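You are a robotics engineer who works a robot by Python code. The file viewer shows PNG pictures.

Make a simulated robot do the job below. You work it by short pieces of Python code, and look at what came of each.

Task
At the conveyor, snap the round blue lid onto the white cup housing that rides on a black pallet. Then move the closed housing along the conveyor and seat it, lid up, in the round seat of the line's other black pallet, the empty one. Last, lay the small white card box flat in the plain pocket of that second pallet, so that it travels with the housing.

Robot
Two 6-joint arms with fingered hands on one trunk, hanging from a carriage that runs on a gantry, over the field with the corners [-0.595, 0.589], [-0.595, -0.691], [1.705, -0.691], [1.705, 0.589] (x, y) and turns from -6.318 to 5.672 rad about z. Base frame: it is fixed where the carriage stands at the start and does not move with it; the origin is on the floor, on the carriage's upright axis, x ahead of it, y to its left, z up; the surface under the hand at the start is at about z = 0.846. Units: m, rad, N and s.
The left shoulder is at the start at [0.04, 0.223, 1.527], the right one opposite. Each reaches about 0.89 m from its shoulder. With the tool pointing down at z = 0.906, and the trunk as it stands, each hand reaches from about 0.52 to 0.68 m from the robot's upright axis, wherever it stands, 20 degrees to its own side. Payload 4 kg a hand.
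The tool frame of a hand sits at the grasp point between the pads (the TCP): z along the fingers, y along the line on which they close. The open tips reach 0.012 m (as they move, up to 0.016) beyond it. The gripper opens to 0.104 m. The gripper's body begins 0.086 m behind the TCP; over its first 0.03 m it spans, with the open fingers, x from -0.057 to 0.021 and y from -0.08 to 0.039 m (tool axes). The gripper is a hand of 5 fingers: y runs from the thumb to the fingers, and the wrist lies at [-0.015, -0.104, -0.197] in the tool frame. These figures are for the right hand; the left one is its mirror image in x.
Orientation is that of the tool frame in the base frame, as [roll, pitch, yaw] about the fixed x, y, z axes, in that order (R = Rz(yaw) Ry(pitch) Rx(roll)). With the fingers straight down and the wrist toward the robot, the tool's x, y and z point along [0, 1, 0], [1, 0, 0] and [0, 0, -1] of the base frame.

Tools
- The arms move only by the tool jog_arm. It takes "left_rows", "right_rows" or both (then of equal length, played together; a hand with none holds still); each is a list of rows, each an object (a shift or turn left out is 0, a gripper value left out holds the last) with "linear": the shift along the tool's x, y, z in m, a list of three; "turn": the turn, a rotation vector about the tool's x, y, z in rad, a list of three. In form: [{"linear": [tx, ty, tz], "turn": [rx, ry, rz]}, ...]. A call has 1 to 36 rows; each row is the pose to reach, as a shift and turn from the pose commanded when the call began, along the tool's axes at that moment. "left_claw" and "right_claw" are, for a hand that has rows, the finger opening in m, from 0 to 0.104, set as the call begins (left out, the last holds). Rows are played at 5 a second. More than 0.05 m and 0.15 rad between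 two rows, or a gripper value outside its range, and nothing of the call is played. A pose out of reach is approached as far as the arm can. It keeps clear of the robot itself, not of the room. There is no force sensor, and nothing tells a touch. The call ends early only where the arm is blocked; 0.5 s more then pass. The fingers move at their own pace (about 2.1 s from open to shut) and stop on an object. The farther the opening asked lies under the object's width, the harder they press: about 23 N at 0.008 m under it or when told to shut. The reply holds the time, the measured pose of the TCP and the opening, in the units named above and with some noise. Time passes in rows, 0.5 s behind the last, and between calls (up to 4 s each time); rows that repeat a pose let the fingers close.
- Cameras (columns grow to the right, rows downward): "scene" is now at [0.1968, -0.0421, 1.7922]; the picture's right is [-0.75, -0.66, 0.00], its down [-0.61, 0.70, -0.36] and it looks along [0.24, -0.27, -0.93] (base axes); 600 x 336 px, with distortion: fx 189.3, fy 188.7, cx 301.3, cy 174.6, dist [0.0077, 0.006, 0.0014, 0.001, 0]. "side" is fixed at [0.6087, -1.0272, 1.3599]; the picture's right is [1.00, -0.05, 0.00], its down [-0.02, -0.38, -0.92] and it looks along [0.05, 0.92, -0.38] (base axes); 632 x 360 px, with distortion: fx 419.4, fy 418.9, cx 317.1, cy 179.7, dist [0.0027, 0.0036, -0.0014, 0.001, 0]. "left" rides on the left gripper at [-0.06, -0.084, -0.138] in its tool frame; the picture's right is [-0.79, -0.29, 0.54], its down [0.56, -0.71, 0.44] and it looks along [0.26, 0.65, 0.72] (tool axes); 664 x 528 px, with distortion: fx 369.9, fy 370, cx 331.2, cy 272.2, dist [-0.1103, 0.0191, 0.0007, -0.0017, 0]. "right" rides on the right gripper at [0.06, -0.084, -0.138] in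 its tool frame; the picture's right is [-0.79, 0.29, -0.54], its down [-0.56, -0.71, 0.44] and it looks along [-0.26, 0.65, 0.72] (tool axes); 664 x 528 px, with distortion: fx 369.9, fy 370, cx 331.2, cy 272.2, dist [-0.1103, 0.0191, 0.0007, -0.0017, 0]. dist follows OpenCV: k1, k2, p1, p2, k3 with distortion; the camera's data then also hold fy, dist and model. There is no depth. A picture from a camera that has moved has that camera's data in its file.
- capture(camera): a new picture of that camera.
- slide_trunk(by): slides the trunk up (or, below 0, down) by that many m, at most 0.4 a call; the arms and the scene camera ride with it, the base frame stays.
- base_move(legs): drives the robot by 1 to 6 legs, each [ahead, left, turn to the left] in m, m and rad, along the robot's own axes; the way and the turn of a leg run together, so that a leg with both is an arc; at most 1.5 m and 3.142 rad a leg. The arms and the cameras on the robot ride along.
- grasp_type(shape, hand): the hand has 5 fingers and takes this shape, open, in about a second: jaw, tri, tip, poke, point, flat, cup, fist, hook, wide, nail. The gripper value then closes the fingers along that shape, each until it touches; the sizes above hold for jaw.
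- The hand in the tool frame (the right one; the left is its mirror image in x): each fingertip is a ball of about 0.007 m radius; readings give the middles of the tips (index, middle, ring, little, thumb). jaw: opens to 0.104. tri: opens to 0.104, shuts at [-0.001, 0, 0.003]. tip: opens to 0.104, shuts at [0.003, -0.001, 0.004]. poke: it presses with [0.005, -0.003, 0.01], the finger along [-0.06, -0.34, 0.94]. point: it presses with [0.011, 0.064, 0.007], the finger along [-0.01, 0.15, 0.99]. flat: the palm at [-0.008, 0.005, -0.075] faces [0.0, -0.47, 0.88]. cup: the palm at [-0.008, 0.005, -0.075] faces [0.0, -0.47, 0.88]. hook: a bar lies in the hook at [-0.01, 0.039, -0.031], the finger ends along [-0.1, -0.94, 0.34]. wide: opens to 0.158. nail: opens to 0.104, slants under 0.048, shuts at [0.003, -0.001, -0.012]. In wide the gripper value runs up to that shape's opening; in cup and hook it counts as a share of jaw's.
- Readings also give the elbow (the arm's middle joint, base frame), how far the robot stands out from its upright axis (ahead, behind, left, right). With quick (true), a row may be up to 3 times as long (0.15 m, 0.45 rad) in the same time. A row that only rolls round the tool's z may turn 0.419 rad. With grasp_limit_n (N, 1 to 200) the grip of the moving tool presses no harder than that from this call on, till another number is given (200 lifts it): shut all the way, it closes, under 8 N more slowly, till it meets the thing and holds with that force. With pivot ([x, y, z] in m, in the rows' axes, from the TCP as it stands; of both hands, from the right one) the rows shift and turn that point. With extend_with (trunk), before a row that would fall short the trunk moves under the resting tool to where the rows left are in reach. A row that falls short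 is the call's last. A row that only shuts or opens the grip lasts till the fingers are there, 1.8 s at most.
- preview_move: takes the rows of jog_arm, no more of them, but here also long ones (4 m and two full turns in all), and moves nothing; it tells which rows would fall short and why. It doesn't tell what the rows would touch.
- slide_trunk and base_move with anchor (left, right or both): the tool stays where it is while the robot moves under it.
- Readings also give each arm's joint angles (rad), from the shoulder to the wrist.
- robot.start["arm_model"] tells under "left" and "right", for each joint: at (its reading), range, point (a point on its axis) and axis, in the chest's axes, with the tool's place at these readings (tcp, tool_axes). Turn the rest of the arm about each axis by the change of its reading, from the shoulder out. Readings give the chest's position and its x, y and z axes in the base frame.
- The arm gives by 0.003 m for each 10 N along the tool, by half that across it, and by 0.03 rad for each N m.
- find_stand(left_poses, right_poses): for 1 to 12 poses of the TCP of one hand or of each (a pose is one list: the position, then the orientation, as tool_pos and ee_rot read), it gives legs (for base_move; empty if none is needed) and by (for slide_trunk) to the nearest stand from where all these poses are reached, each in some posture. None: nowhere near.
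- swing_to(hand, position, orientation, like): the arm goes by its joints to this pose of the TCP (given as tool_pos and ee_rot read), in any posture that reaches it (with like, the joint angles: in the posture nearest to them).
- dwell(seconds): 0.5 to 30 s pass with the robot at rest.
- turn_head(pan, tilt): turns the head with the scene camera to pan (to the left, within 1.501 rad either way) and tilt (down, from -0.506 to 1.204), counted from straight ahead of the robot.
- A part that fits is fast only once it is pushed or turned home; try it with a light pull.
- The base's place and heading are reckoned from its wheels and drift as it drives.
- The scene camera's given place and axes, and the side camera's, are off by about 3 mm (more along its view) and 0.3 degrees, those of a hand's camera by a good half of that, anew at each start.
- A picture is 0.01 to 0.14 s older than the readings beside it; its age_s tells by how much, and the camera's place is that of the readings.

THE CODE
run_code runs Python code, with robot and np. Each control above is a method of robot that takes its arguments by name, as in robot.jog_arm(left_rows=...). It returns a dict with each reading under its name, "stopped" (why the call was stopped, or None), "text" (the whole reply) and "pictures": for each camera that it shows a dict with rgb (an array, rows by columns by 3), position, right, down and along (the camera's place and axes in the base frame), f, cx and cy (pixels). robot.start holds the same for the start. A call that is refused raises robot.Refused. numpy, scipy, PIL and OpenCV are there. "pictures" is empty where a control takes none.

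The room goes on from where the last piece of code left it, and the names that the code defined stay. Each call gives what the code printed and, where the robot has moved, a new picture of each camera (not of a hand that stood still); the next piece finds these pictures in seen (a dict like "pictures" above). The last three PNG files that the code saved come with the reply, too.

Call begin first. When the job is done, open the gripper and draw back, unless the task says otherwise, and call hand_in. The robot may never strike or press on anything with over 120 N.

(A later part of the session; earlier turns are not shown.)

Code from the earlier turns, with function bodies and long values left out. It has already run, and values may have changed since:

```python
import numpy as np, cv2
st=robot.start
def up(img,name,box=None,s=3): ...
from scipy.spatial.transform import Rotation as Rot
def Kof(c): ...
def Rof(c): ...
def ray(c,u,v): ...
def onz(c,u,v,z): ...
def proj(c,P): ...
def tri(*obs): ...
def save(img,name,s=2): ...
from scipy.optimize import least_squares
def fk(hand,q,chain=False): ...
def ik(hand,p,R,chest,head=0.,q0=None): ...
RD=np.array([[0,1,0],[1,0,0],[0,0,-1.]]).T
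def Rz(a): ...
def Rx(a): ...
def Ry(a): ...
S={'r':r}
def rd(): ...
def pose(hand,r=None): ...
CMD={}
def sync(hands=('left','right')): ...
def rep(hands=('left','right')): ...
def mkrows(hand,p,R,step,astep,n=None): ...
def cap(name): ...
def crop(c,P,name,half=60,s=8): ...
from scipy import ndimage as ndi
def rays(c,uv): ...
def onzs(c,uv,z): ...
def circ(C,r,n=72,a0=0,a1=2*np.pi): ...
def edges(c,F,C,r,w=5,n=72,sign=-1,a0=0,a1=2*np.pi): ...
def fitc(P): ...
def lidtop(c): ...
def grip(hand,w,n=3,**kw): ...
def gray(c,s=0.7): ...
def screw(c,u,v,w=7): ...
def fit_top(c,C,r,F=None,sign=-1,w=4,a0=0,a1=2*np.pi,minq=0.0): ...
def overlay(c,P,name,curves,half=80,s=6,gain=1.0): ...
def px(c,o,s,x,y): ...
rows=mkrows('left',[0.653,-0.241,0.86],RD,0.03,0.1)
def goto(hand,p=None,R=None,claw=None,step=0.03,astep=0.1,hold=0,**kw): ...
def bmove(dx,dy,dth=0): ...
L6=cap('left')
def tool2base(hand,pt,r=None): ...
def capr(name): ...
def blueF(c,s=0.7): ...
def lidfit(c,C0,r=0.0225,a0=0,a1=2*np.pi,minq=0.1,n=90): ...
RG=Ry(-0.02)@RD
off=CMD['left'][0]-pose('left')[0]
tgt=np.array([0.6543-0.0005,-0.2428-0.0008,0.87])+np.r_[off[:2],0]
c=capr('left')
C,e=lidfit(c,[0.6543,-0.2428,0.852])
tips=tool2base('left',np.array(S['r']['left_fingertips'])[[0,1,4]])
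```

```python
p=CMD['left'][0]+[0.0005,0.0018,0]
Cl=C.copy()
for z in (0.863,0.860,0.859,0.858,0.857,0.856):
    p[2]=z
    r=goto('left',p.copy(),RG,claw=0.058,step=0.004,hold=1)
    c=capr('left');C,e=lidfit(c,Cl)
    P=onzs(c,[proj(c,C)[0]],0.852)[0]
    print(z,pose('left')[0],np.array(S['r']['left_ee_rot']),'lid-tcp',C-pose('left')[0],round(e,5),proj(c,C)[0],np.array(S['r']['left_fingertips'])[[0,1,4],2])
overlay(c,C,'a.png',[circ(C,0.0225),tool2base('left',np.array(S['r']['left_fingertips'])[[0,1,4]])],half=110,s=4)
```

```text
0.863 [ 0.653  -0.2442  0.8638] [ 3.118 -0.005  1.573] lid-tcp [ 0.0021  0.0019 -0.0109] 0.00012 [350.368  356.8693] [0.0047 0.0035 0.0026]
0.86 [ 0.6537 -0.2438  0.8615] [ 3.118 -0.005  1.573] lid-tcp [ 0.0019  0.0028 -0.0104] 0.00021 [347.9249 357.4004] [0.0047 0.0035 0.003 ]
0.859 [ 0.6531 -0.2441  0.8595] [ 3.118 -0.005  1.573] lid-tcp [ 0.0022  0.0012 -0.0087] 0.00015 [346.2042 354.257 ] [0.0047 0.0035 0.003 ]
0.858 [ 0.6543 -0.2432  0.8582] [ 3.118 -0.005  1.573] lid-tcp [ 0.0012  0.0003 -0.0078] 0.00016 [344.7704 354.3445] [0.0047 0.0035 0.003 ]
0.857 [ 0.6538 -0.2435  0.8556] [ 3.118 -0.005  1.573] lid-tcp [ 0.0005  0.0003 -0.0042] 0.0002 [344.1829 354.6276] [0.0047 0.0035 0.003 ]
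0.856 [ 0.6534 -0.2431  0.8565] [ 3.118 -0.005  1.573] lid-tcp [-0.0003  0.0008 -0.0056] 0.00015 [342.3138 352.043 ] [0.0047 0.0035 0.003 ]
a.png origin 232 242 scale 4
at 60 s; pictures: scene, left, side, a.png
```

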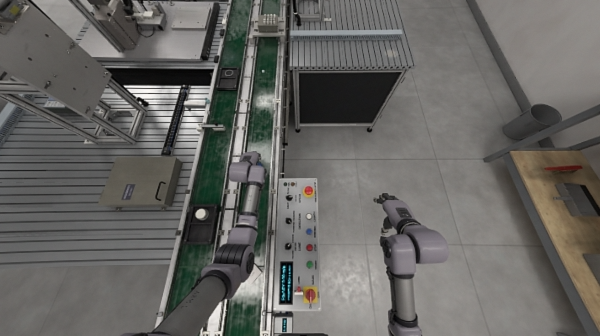

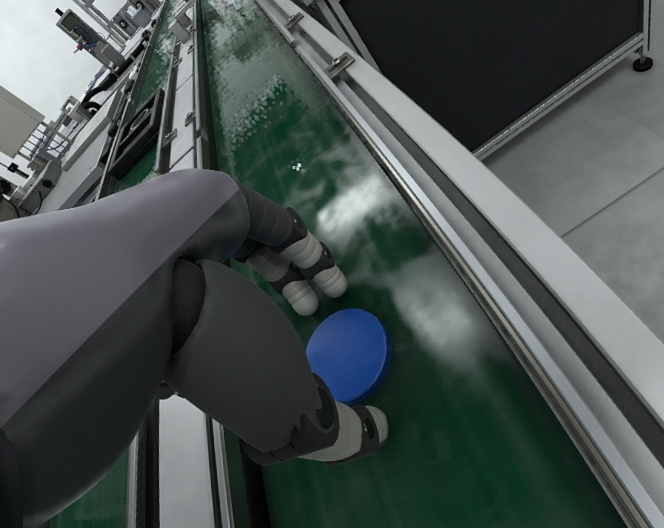

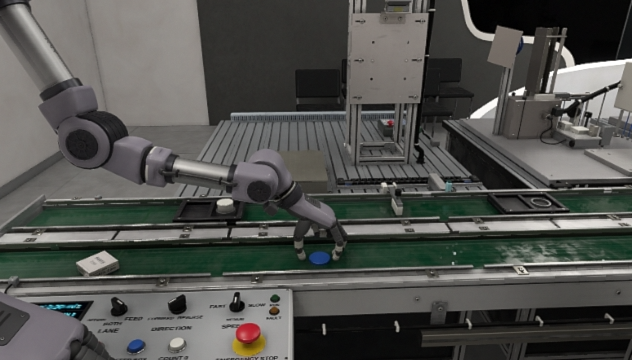

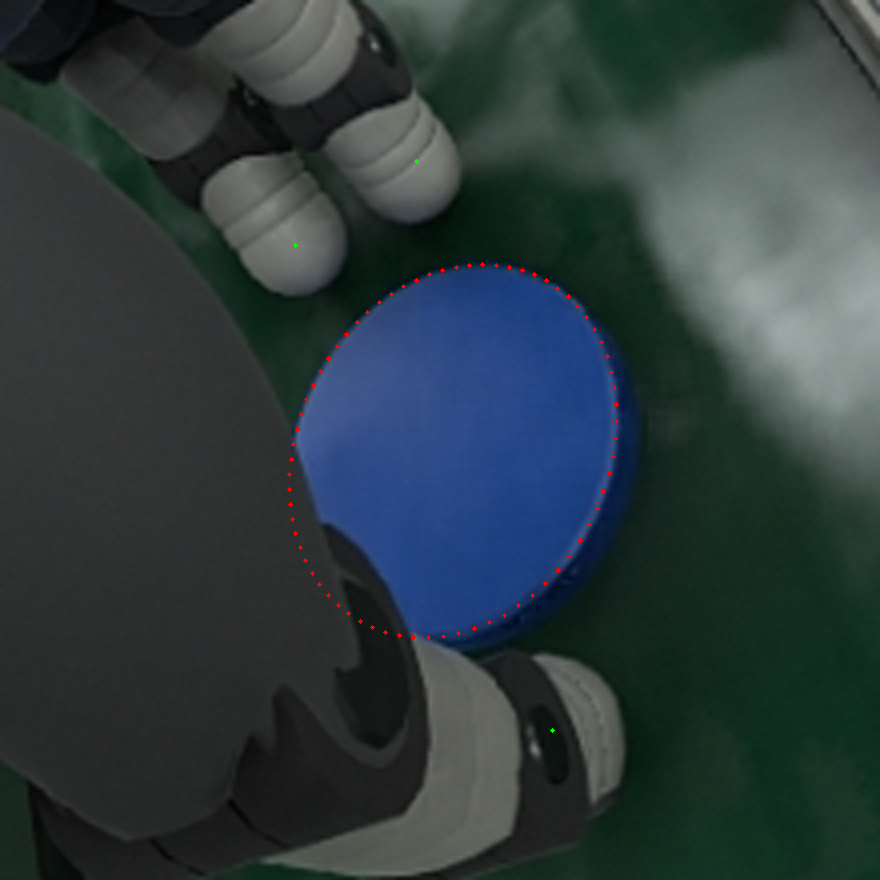

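```python
def show():
    c=capr('left');C,e=lidfit(c,Cl)
    print(CMD['left'][0][2].round(4),pose('left')[0],'cam',c['position'],c['along'],'lid-cam',C-c['position'],round(e,5),proj(c,C)[0],np.array(S['r']['left_fingertips'])[[0,1,4],2],S['r']['left_grip_width'])
    return c,C
show();show()
for z in (0.855,0.854):
    p[2]=z
    r=goto('left',p.copy(),RG,step=0.004,hold=1)
    show();c,C=show()
```

```text
0.856 [ 0.6534 -0.2431  0.8565] cam [ 0.5664 -0.304   0.9921] [ 0.6618  0.2605 -0.703 ] lid-cam [ 0.0868  0.0618 -0.1413] 0.00013 [342.2921 352.0487] [0.0047 0.0035 0.003 ] 0.0575
0.856 [ 0.6534 -0.2431  0.8565] cam [ 0.5664 -0.304   0.9921] [ 0.6618  0.2605 -0.703 ] lid-cam [ 0.0867  0.0617 -0.1412] 0.00016 [342.3191 352.0222] [0.0047 0.0035 0.003 ] 0.0575
0.855 [ 0.6536 -0.2438  0.8558] cam [ 0.5677 -0.3046  0.9914] [ 0.6627  0.2629 -0.7012] lid-cam [ 0.0868  0.0622 -0.1398] 0.00015 [341.1083 351.5969] [0.0047 0.0035 0.003 ] 0.0575
0.855 [ 0.6536 -0.2438  0.8558] cam [ 0.5677 -0.3046  0.9914] [ 0.6627  0.2629 -0.7012] lid-cam [ 0.0868  0.0622 -0.1398] 0.00014 [341.1486 351.595 ] [0.0047 0.0035 0.003 ] 0.0575
0.854 [ 0.654  -0.243   0.8554] cam [ 0.5678 -0.3047  0.9899] [ 0.6629  0.2627 -0.7012] lid-cam [ 0.087   0.0625 -0.1394] 0.00018 [340.2479 351.3403] [0.0047 0.0035 0.003 ] 0.0577
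0.854 [ 0.654  -0.243   0.8554] cam [ 0.5678 -0.3047  0.9899] [ 0.6629  0.2627 -0.7012] lid-cam [ 0.0872  0.0626 -0.1396] 0.00018 [340.1852 351.2769] [0.0047 0.0035 0.003 ] 0.0577
at 61 s; pictures: scene, side
```

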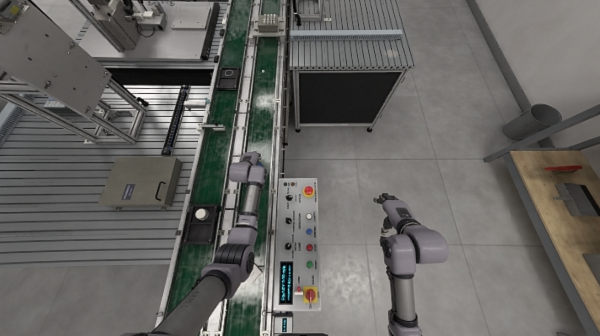

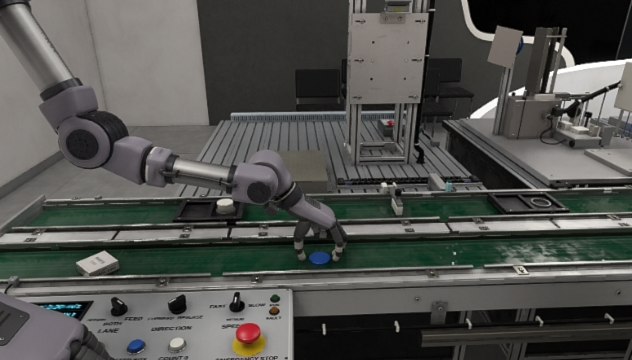

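```python
for z in (0.853,0.852):
    p[2]=z
    r=goto('left',p.copy(),RG,step=0.004,hold=1)
    c,C=show()
print(S['r']['left_fingertips'],S['r']['left_ee_rot'])
overlay(c,C,'a.png',[circ(C,0.0225),tool2base('left',np.array(S['r']['left_fingertips'])[[0,1,4]])],half=110,s=4)
crop(cap('side'),[0.653,-0.239,0.86],'b.png',45,10)
```

```text
0.853 [ 0.6544 -0.243   0.8553] cam [ 0.5683 -0.3046  0.9898] [ 0.6621  0.2627 -0.7019] lid-cam [ 0.0863  0.0623 -0.1392] 0.00015 [340.524  352.0277] [0.0047 0.0035 0.003 ] 0.0577
0.852 [ 0.655  -0.2428  0.8533] cam [ 0.5691 -0.3048  0.9902] [ 0.6587  0.2627 -0.7052] lid-cam [ 0.0849  0.0621 -0.1395] 0.00012 [340.9374 352.9531] [0.0047 0.0035 0.0034] 0.058
[[-0.0097, 0.0367, 0.0047], [0.0103, 0.0356, 0.0035], [0.026, -0.007, -0.0558], [0.0414, -0.0096, -0.0622], [-0.0001, -0.038, 0.0034]] [3.121, -0.005, 1.575]
a.png origin 230 242 scale 4
b.png origin 272 208 scale 10
at 62 s; pictures: scene, side, a.png, b.png
```

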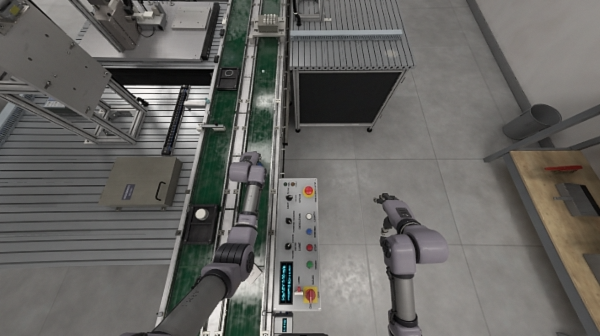

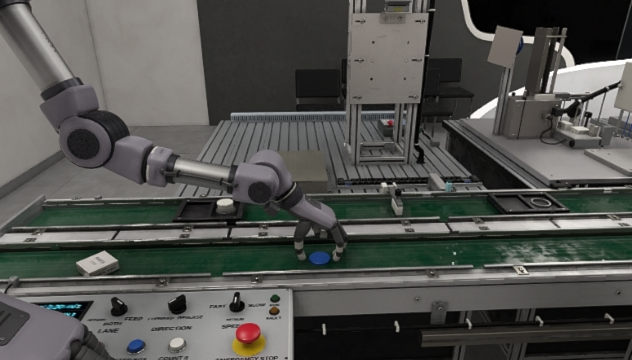

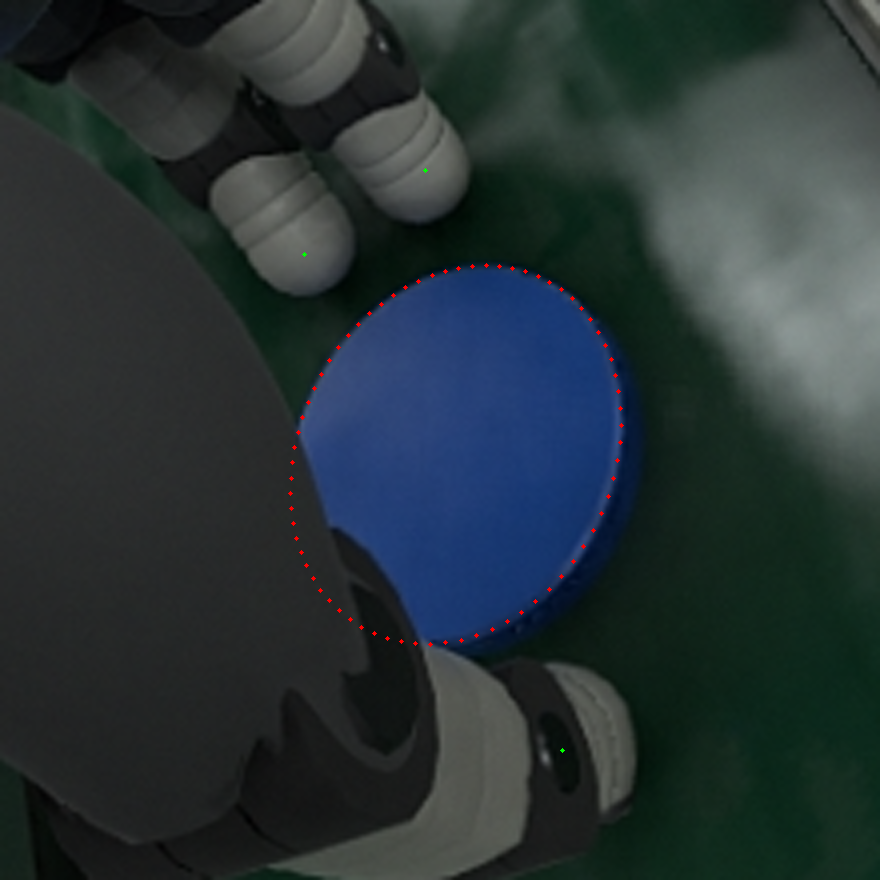

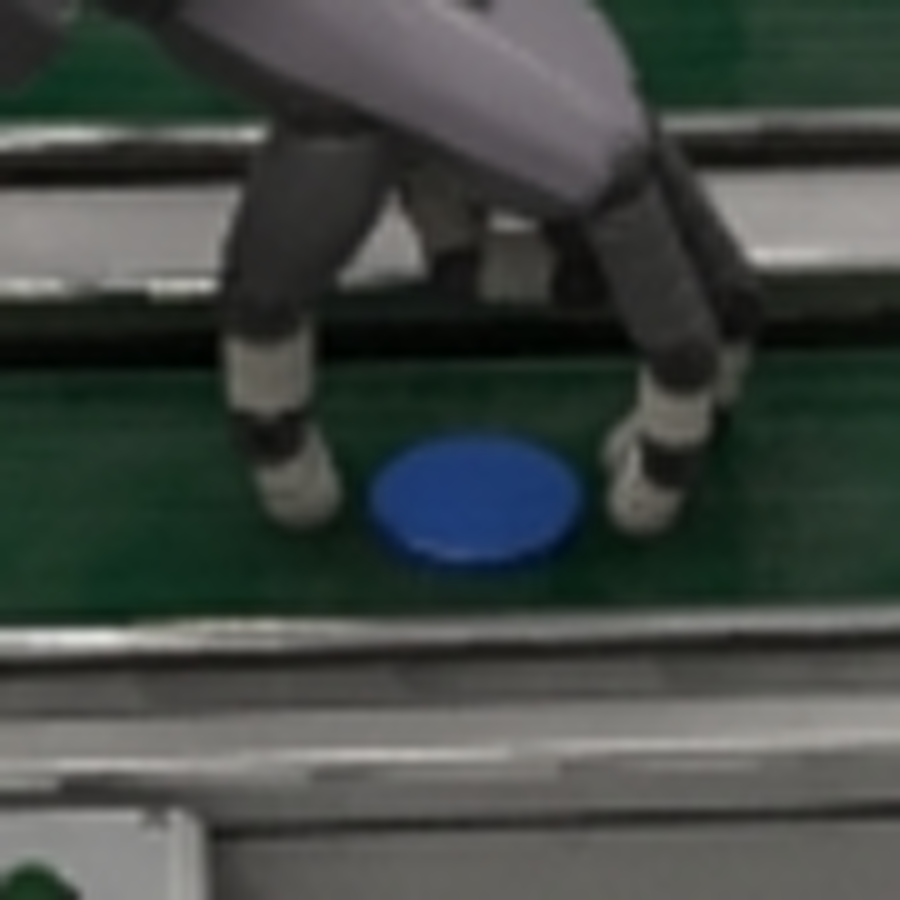

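```python
p[2]=0.8538
r=goto('left',p.copy(),RG,step=0.004,hold=1)
c,C=show()
r=grip('left',0.03,8,grasp_limit_n=8)
c,C=show();print(r['left_fingertips']);LB=c
overlay(c,C,'a.png',[circ(C,0.0225),tool2base('left',np.array(S['r']['left_fingertips'])[[0,1,4]])],half=110,s=4)
p[2]=0.875
r=goto('left',p.copy(),RG,step=0.005,hold=1)
Cl=C+[0,0,0.021]
c,C=show();print(r['left_fingertips']);LH=c
overlay(c,C,'b.png',[circ(C,0.0225),tool2base('left',np.array(S['r']['left_fingertips'])[[0,1,4]])],half=110,s=4)
crop(cap('side'),[0.653,-0.239,0.87],'c.png',45,10)
```

```text
0.8538 [ 0.654  -0.2428  0.8537] cam [ 0.5689 -0.305   0.9919] [ 0.6598  0.2621 -0.7042] lid-cam [ 0.0862  0.0622 -0.1402] 0.00014 [340.8699 351.8443] [0.0047 0.0035 0.0042] 0.0601
0.8538 [ 0.6538 -0.2425  0.8564] cam [ 0.5687 -0.3041  0.9923] [ 0.6632  0.2606 -0.7017] lid-cam [ 0.0845  0.0624 -0.1415] 0.00032 [343.5693 357.558 ] [0.0038 0.0038 0.003 ] 0.0351
[[-0.0068, 0.0224, 0.0038], [0.0107, 0.023, 0.0038], [0.0272, -0.006, -0.0612], [0.0426, -0.0094, -0.0667], [0.0, -0.0283, 0.003]]
a.png origin 233 247 scale 4
0.875 [ 0.654  -0.2433  0.8753] cam [ 0.5682 -0.3049  1.0116] [ 0.661   0.2624 -0.7029] lid-cam [ 0.0752  0.0592 -0.1347] 0.00027 [347.6144 366.0641] [0.0039 0.0038 0.0031] 0.0312
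[[-0.0065, 0.0197, 0.0039], [0.0104, 0.0211, 0.0038], [0.0265, -0.0059, -0.0603], [0.0415, -0.0086, -0.0666], [0.0007, -0.0251, 0.0031]]
b.png origin 237 256 scale 4
c.png origin 272 204 scale 10
at 67 s; pictures: scene, left, side, a.png, b.png, c.png
```

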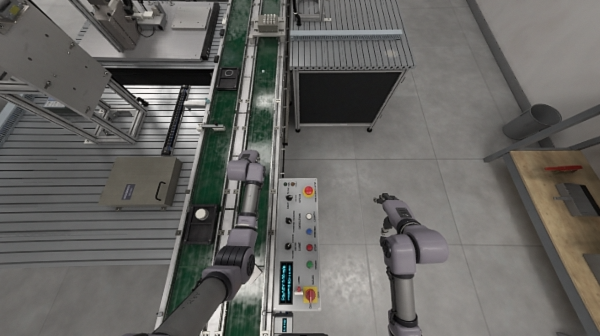

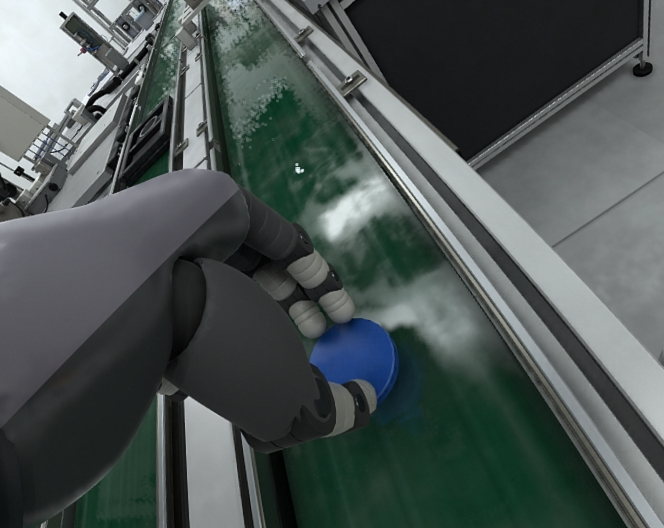

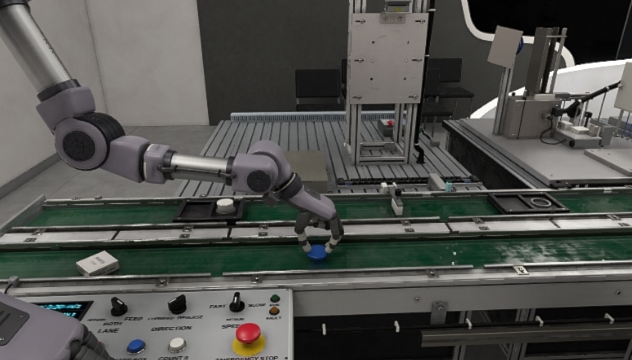

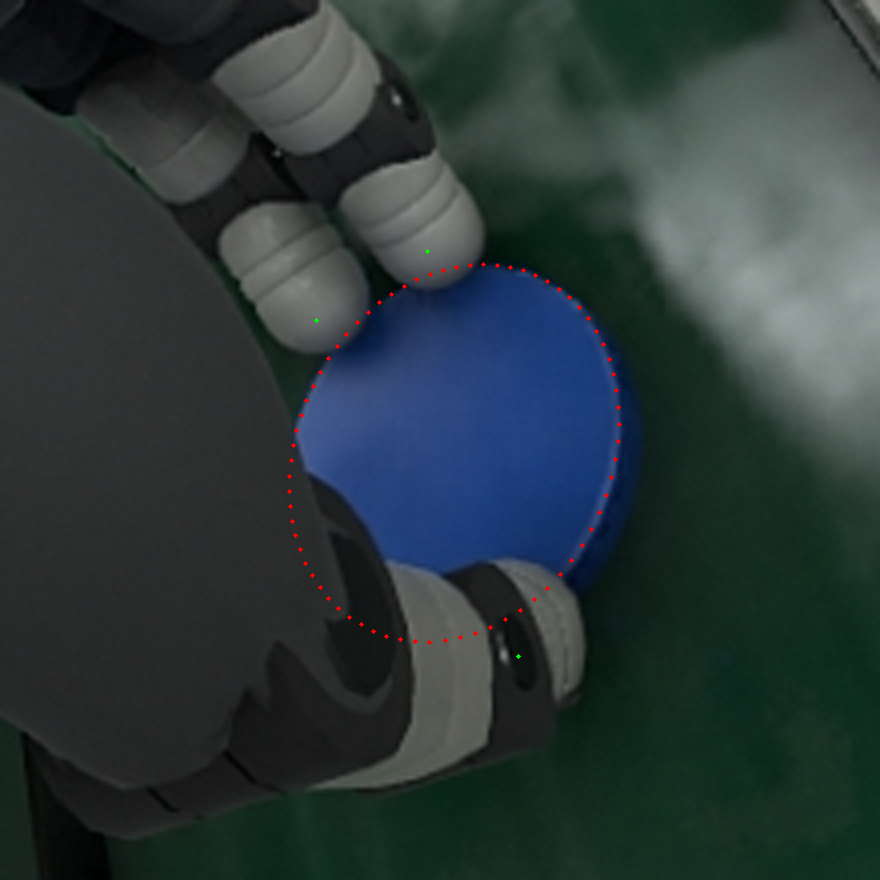

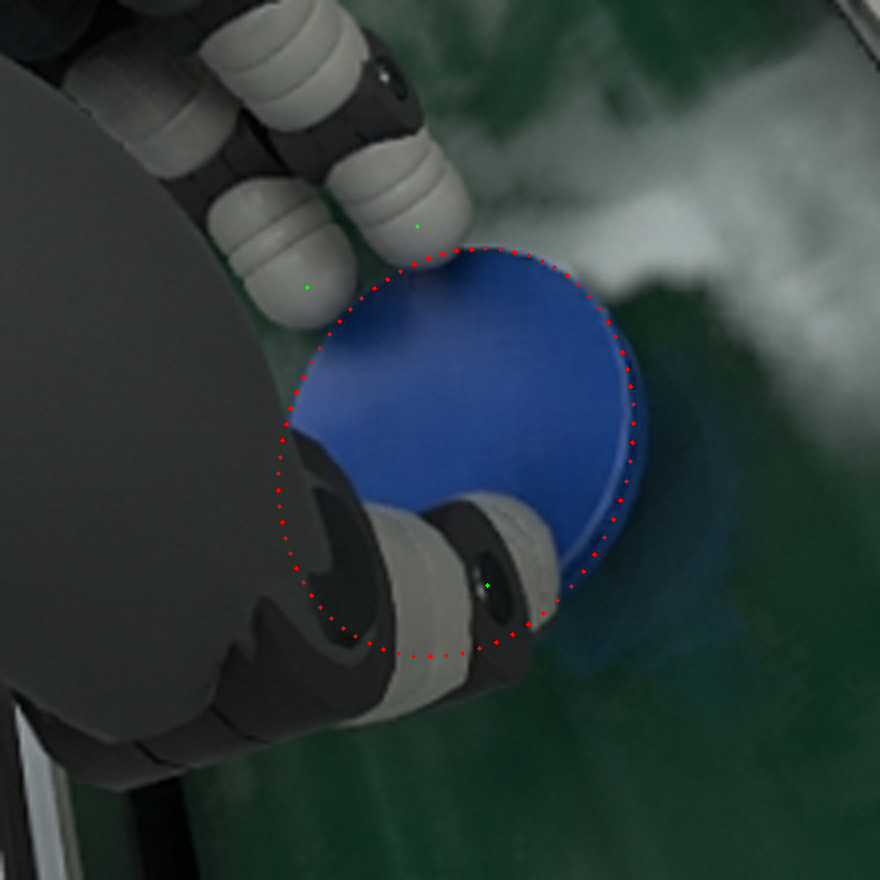

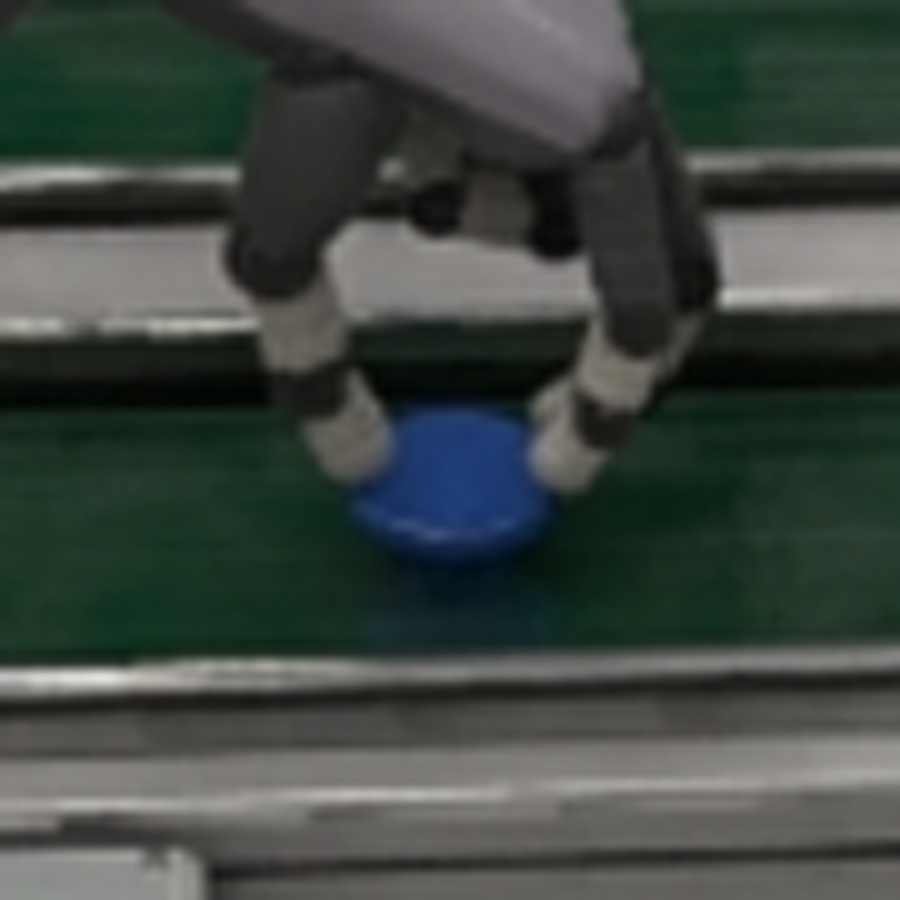

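```python
c=capr('left');LH2=c
crop(c,C,'a.png',110,4)
p[2]=0.859
r=goto('left',p.copy(),RG,step=0.004,hold=1);print(r['left_grip_width'],r['left_fingertips'])
c=capr('left');crop(c,C-[0,0,.016],'b.png',110,4)
r=grip('left',0.06,5)
p[2]=0.868
r=goto('left',p.copy(),RG,step=0.004,hold=1)
Cl=np.array([0.650,-0.2428,0.852]);c=capr('left');x,e=fitc(onzs(c,lidtop(c),0.852));print(x,e);Cl[:2]=x[:2]
c,C=show();print(C)
```

```text
a.png origin 237 256 scale 4
0.0307 [[-0.0065, 0.0197, 0.0039], [0.0104, 0.0211, 0.0038], [0.0271, -0.0056, -0.0613], [0.0415, -0.0086, -0.0666], [0.0007, -0.0251, 0.0031]]
b.png origin 235 258 scale 4
[ 0.6513 -0.2428  0.0213] 0.0009805109608251787
0.868 [ 0.6539 -0.2426  0.8697] cam [ 0.5686 -0.3038  1.005 ] [ 0.6616  0.263  -0.7023] lid-cam [ 0.082   0.062  -0.1529] 0.00014 [358.5469 366.9876] [0.0046 0.0042 0.003 ] 0.0581
[ 0.6506 -0.2418  0.8521]
at 71 s; pictures: scene, left, side, a.png, b.png
```

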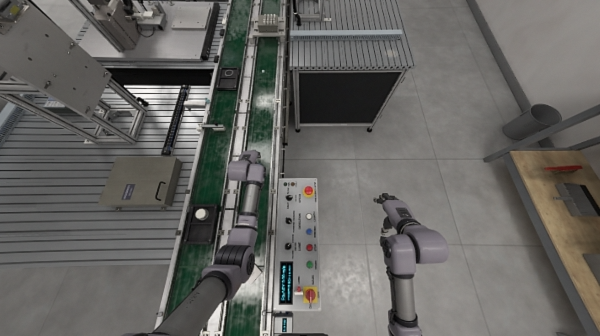

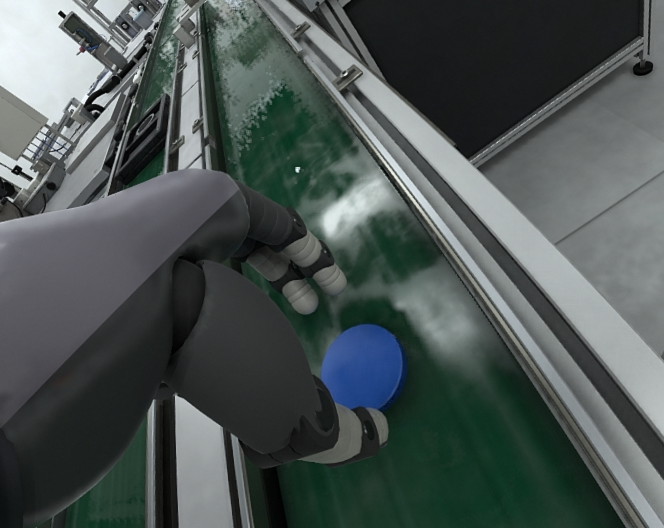

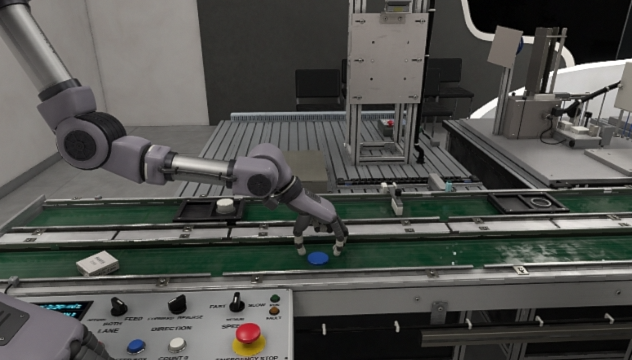

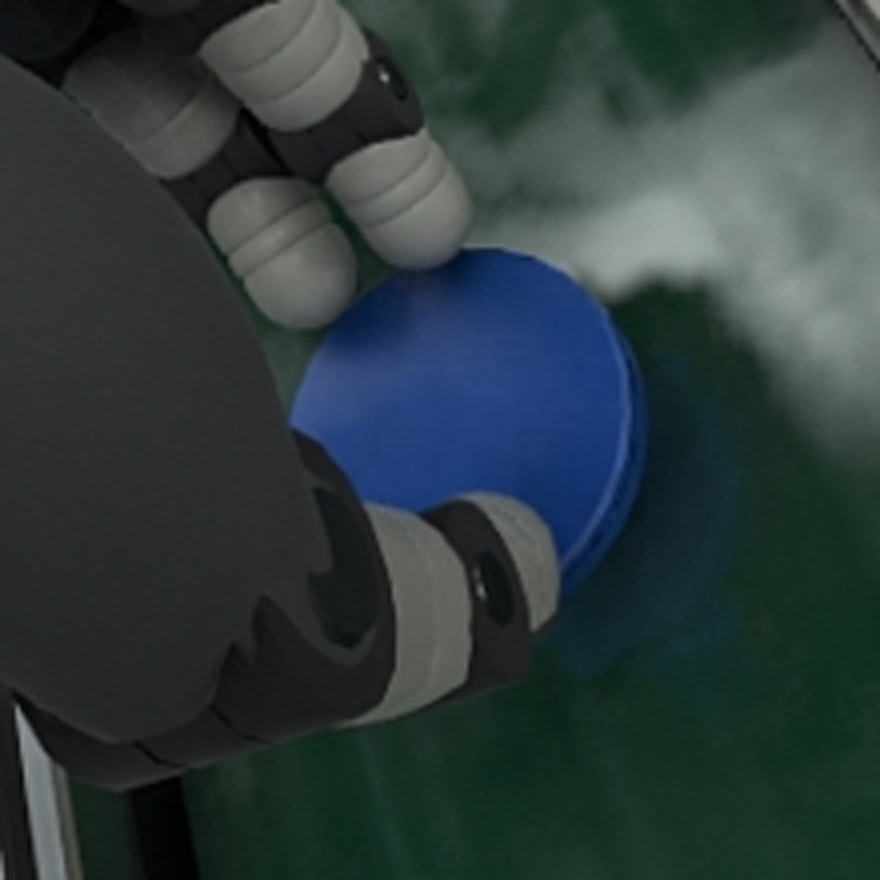

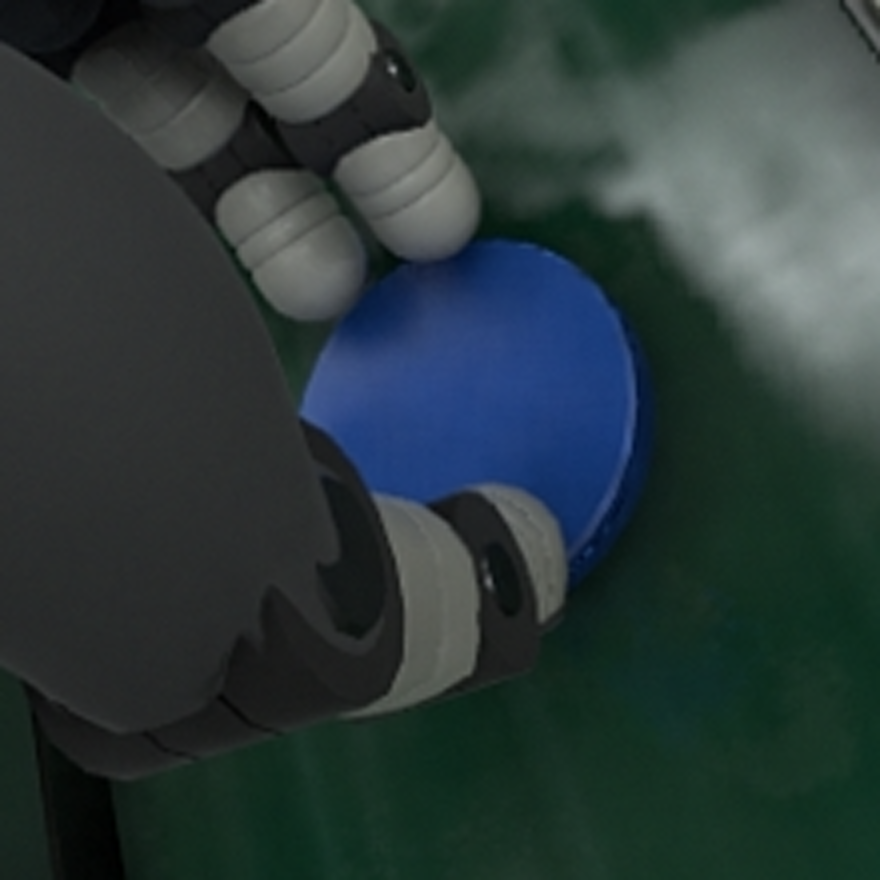

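```python
p=CMD['left'][0].copy();p[0]-=0.0032;p[1]+=0.0002
p[2]=0.858;r=goto('left',p.copy(),RG,claw=0.052,step=0.004)
p[2]=0.8533;r=goto('left',p.copy(),RG,step=0.002,hold=1)
c,C=show();Cl=C
r=grip('left',0.0395,6,grasp_limit_n=8)
c,C=show();print(r['left_fingertips'])
overlay(c,C,'a.png',[circ(C,0.0225),tool2base('left',np.array(S['r']['left_fingertips'])[[0,1,4]])],half=110,s=4)
p[2]=0.865
r=goto('left',p.copy(),RG,step=0.003,hold=1)
Cl=C+[0,0,0.011]
c,C=show();print(r['left_fingertips']);LH=c
overlay(c,C,'b.png',[circ(C,0.0225),tool2base('left',np.array(S['r']['left_fingertips'])[[0,1,4]])],half=110,s=4)
crop(cap('side'),[0.653,-0.239,0.87],'c.png',45,10)
```

```text
0.8533 [ 0.6504 -0.242   0.8548] cam [ 0.5642 -0.3048  0.9909] [ 0.6616  0.2623 -0.7024] lid-cam [ 0.0858  0.0615 -0.1397] 0.00016 [342.4867 352.1064] [0.0042 0.004  0.0033] 0.0515
0.8533 [ 0.6505 -0.2438  0.8565] cam [ 0.5656 -0.3055  0.9913] [ 0.6626  0.2638 -0.701 ] lid-cam [ 0.0859  0.0619 -0.1405] 0.00028 [343.4607 353.0521] [0.0041 0.0036 0.0032] 0.0391
[[-0.0081, 0.0259, 0.0041], [0.0103, 0.0259, 0.0036], [0.0259, -0.007, -0.0596], [0.0424, -0.0088, -0.0659], [0.0003, -0.0281, 0.0032]]
a.png origin 233 243 scale 4
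0.865 [ 0.6512 -0.2427  0.8655] cam [ 0.5645 -0.3038  1.0021] [ 0.662   0.2625 -0.7021] lid-cam [ 0.0951  0.0649 -0.1489] 0.00075 [341.4718 345.4797] [0.0033 0.0043 0.0027] 0.0399
[[-0.0078, 0.0273, 0.0033], [0.0099, 0.0275, 0.0043], [0.0263, -0.007, -0.0553], [0.0421, -0.01, -0.0619], [-0.0003, -0.0279, 0.0027]]
b.png origin 231 235 scale 4
c.png origin 272 204 scale 10
at 77 s; pictures: scene, left, side, a.png, b.png, c.png
```

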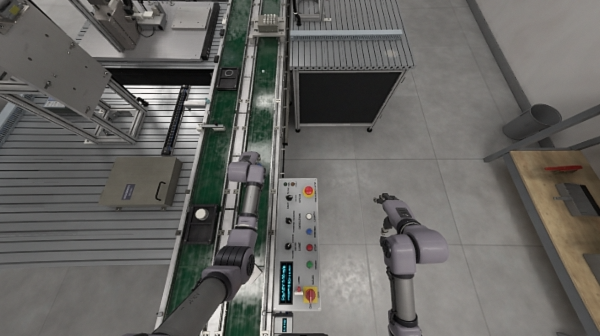

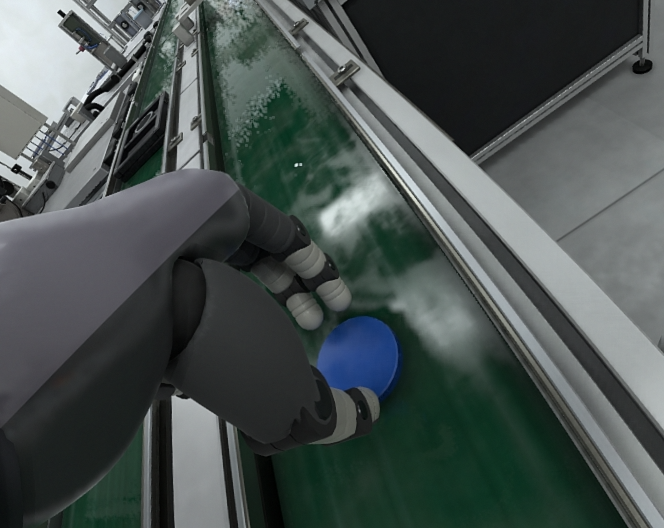

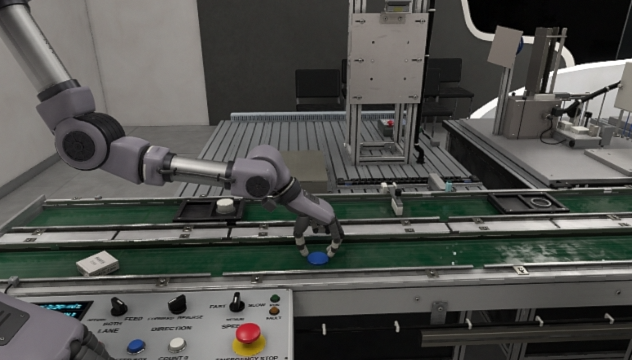

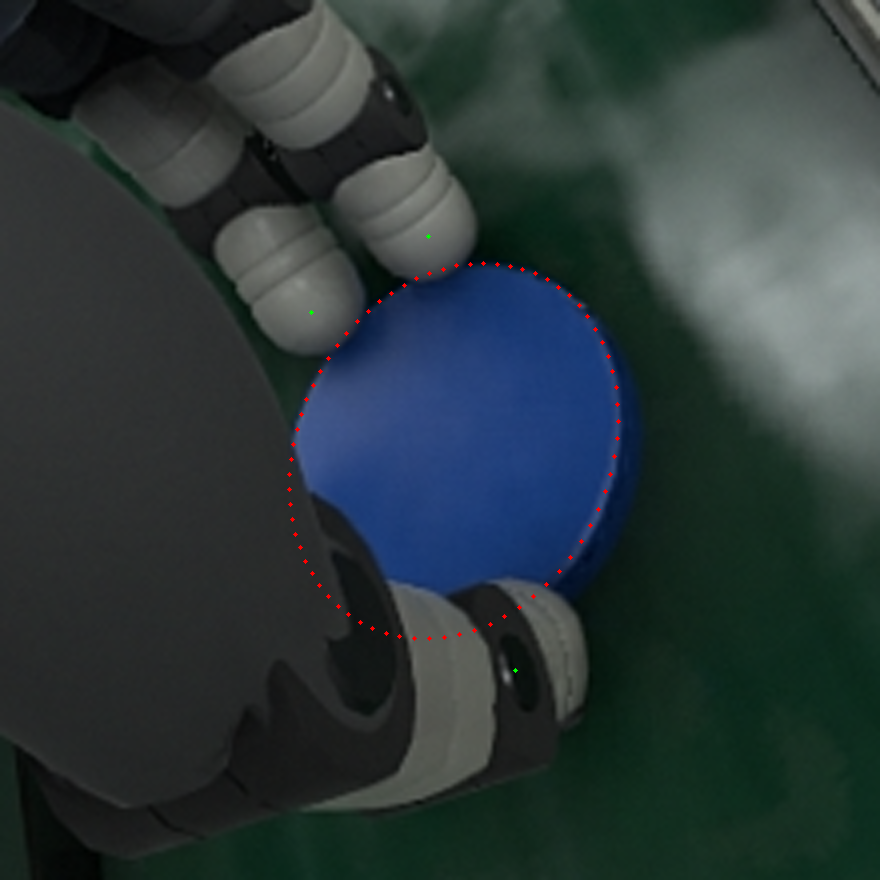

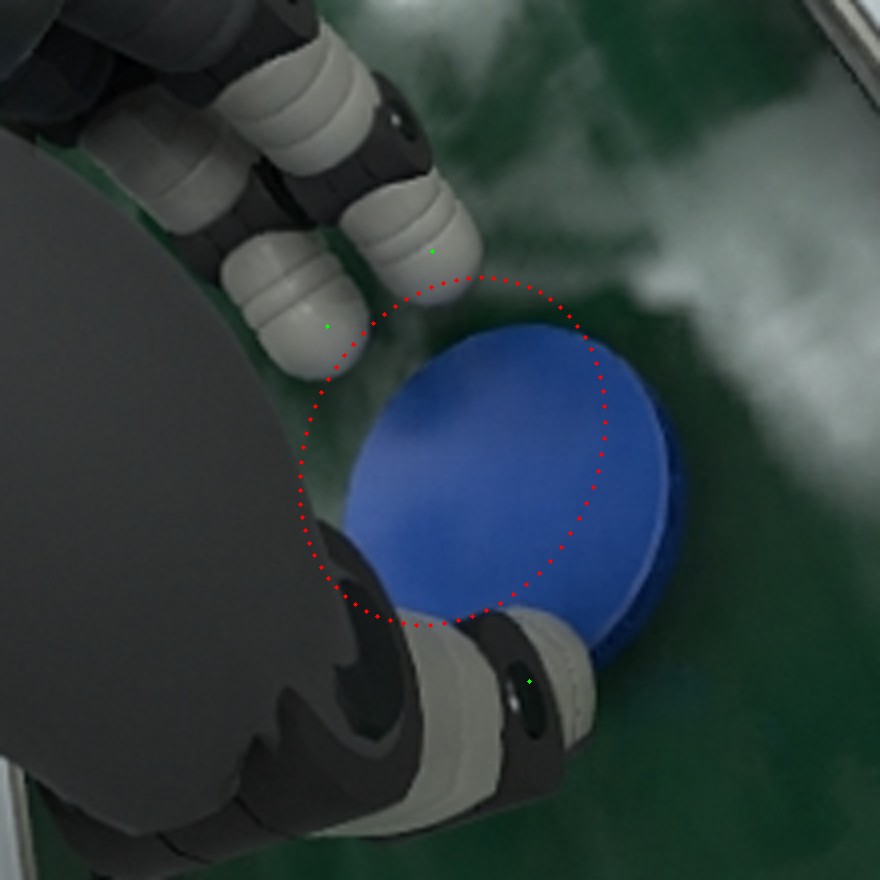

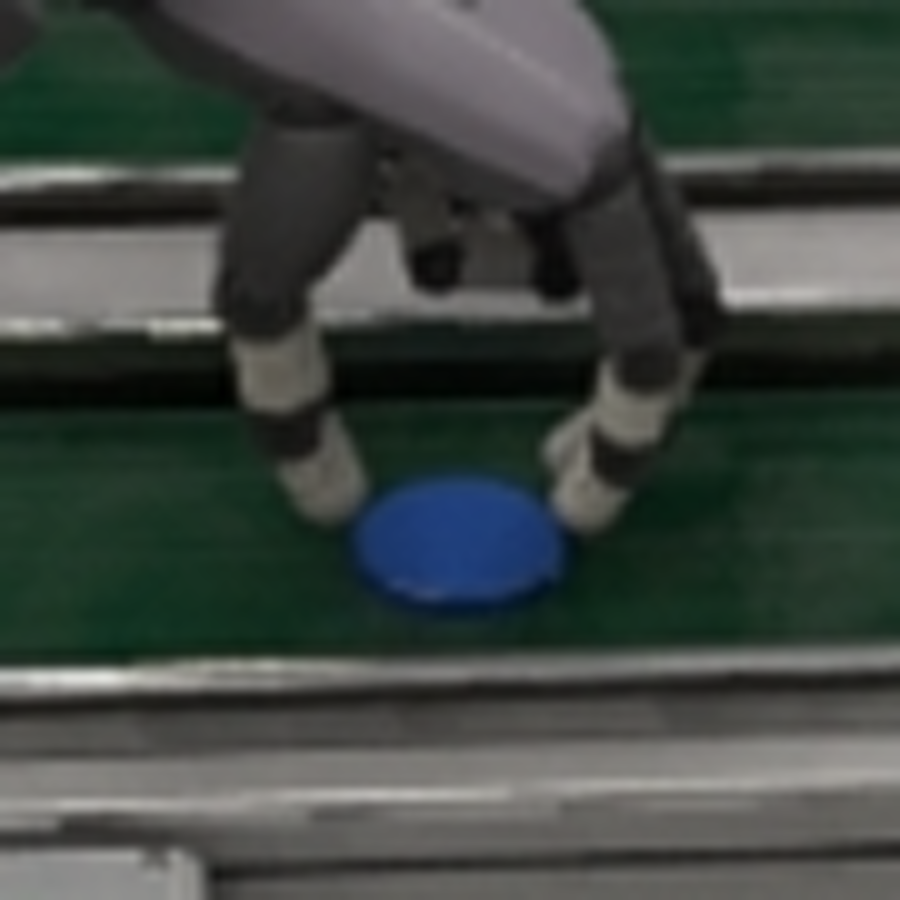

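```python
def camtool(c):
    # camera expressed in the left tool frame (nominal mount)
    d=dict(c);d['position']=np.array([-0.06,-0.084,-0.138])
    Rt=RD.T@Rof(st['pictures']['left'])
    d['right'],d['down'],d['along']=Rt[:,0],Rt[:,1],Rt[:,2];return d
print(Rof(camtool(LH2)).T)
def circ3(C,nrm,r,n=90):
    nrm=np.array(nrm,float)/np.linalg.norm(nrm);a=np.cross([0,1,0],nrm);a/=np.linalg.norm(a);b=np.cross(nrm,a)
    t=np.linspace(0,2*np.pi,n,endpoint=False);return np.array(C)+r*(np.cos(t)[:,None]*a+np.sin(t)[:,None]*b)
def fit5(c,uv,C0,n0,r,wn=0.002):
    d=rays(c,uv);o=np.array(c['position'])
    def f(x):
        n=np.array([x[3],x[4],n0[2]]);n/=np.linalg.norm(n)
        t=((x[:3]-o)@n)/(d@n);P=o+d*t[:,None]
        return np.r_[np.linalg.norm(P-x[:3],axis=1)-r,wn*(x[3:]-n0[:2])]
    s=least_squares(f,np.r_[C0,n0[:2]],x_scale=[.001,.001,.001,.02,.02]);return s.x,np.std(s.fun)
uv=[px(LH2,(237,256),4,*q)[1:] for q in [(294,415),(310,372),(335,335),(370,295),(400,274),(480,248),(520,253),(560,274),(595,312),(617,355),(628,410),(620,470),(595,525),(565,565)]]
ct=camtool(LH2)
x,e=fit5(ct,uv,[0,0,0.006],np.array([0,0,1.]),0.0225,0.0005);print(x,e)
tips=np.array([[-0.0065,0.0197,0.0039],[0.0104,0.0211,0.0038],[0.0007,-0.0251,0.0031]])
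n=np.array([x[3],x[4],1]);n/=np.linalg.norm(n)
for t in tips:
    v=t-x[:3];h=v@n;print('height above top',-h,'radial',np.linalg.norm(v-h*n))
overlay(ct,x[:3],'a.png',[circ3(x[:3],n,0.0225),tips],half=110,s=4)
```

```text
[[-0.7885 -0.288   0.5434]
 [ 0.5581 -0.7064  0.4354]
 [ 0.2584  0.6465  0.7177]]
[ 0.0009 -0.0067  0.0058  0.0149 -0.0307] 0.00017102889308862876
height above top 0.0028476429676097914 radial 0.02733803722736686
height above top 0.0027390500965795827 radial 0.029296716425876248
height above top 0.0021642739931772327 radial 0.01848723397245136
a.png origin 238 253 scale 4
at 77 s; pictures: a.png
```

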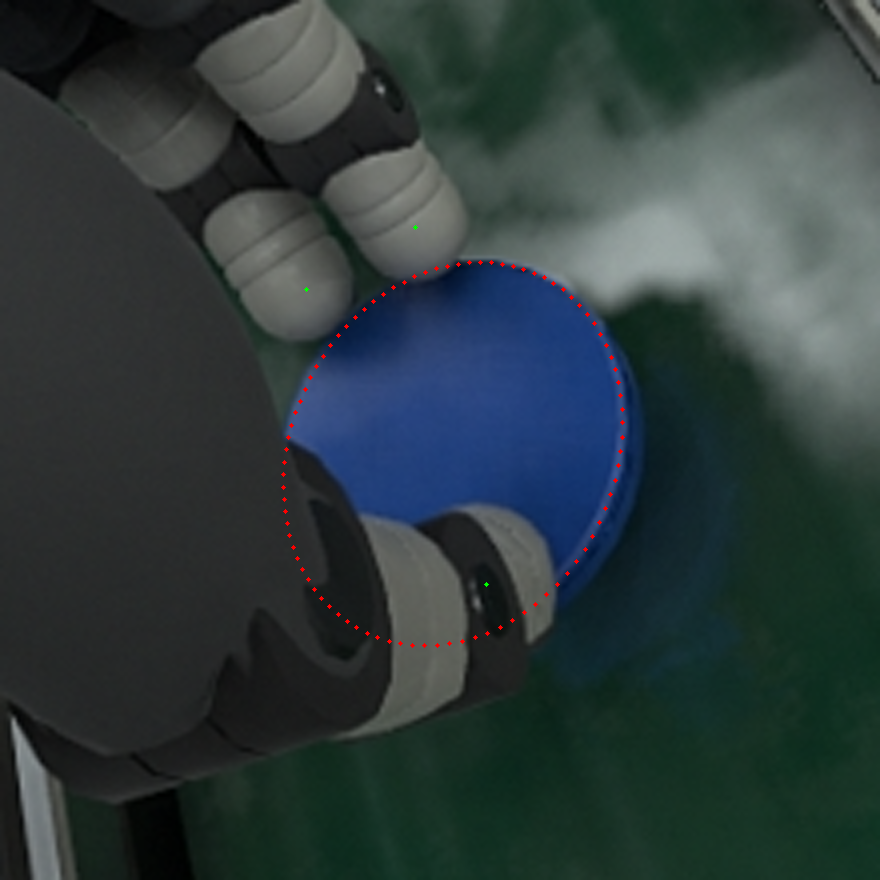

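```python
r=grip('left',0.054,4)
Cl=np.array([0.651,-0.2425,0.8515]);c,C=show();print(C,C-pose('left')[0]);Cl=C
p=CMD['left'][0].copy()
p[2]=0.856;r=goto('left',p.copy(),RG,step=0.004)
p[2]=0.8522;r=goto('left',p.copy(),RG,step=0.002,hold=1)
c,C=show();Cl=C
r=grip('left',0.036,6,grasp_limit_n=8)
c,C=show();print(r['left_fingertips']);
overlay(c,C,'a.png',[circ(C,0.0225),tool2base('left',np.array(S['r']['left_fingertips'])[[0,1,4]])],half=110,s=4)
p[2]=0.865
r=goto('left',p.copy(),RG,step=0.003,hold=1)
Cl=C+[0,0,0.008]
c,C=show();print(r['left_fingertips']);LH=c
overlay(c,C,'b.png',[circ(C,0.0225),tool2base('left',np.array(S['r']['left_fingertips'])[[0,1,4]])],half=110,s=4)
crop(cap('side'),[0.653,-0.239,0.87],'c.png',45,10)
```

```text
0.865 [ 0.6513 -0.2426  0.8654] cam [ 0.5645 -0.3038  1.002 ] [ 0.662   0.2625 -0.702 ] lid-cam [ 0.0855  0.0613 -0.1502] 0.00018 [354.703  359.0038] [0.0049 0.0036 0.0032] 0.0525
[ 0.65   -0.2425  0.8518] [-0.0013  0.0001 -0.0136]
0.8522 [ 0.6505 -0.2418  0.8534] cam [ 0.5653 -0.305   0.9896] [ 0.6611  0.2623 -0.7029] lid-cam [ 0.0859  0.0615 -0.1397] 0.00013 [342.1167 351.8275] [0.0049 0.0036 0.0029] 0.0533
0.8522 [ 0.6503 -0.2417  0.8536] cam [ 0.5649 -0.305   0.9897] [ 0.6615  0.2627 -0.7024] lid-cam [ 0.0831  0.0613 -0.1395] 0.00023 [344.4098 356.5801] [0.0027 0.0028 0.0038] 0.0386
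[[-0.0079, 0.0245, 0.0027], [0.0094, 0.0235, 0.0028], [0.0271, -0.0061, -0.0612], [0.0423, -0.0099, -0.067], [0.0009, -0.0299, 0.0038]]
a.png origin 234 246 scale 4
0.865 [ 0.6504 -0.2428  0.8661] cam [ 0.5646 -0.3053  1.0025] [ 0.6631  0.2625 -0.701 ] lid-cam [ 0.0835  0.0629 -0.1512] 0.00018 [354.705  365.0418] [0.0044 0.0039 0.0026] 0.0341
[[-0.0086, 0.0252, 0.0044], [0.0096, 0.0249, 0.0039], [0.0259, -0.0079, -0.0559], [0.0422, -0.0099, -0.0622], [0.0005, -0.0254, 0.0026]]
b.png origin 244 255 scale 4
c.png origin 272 204 scale 10
at 83 s; pictures: scene, left, side, a.png, b.png, c.png
```

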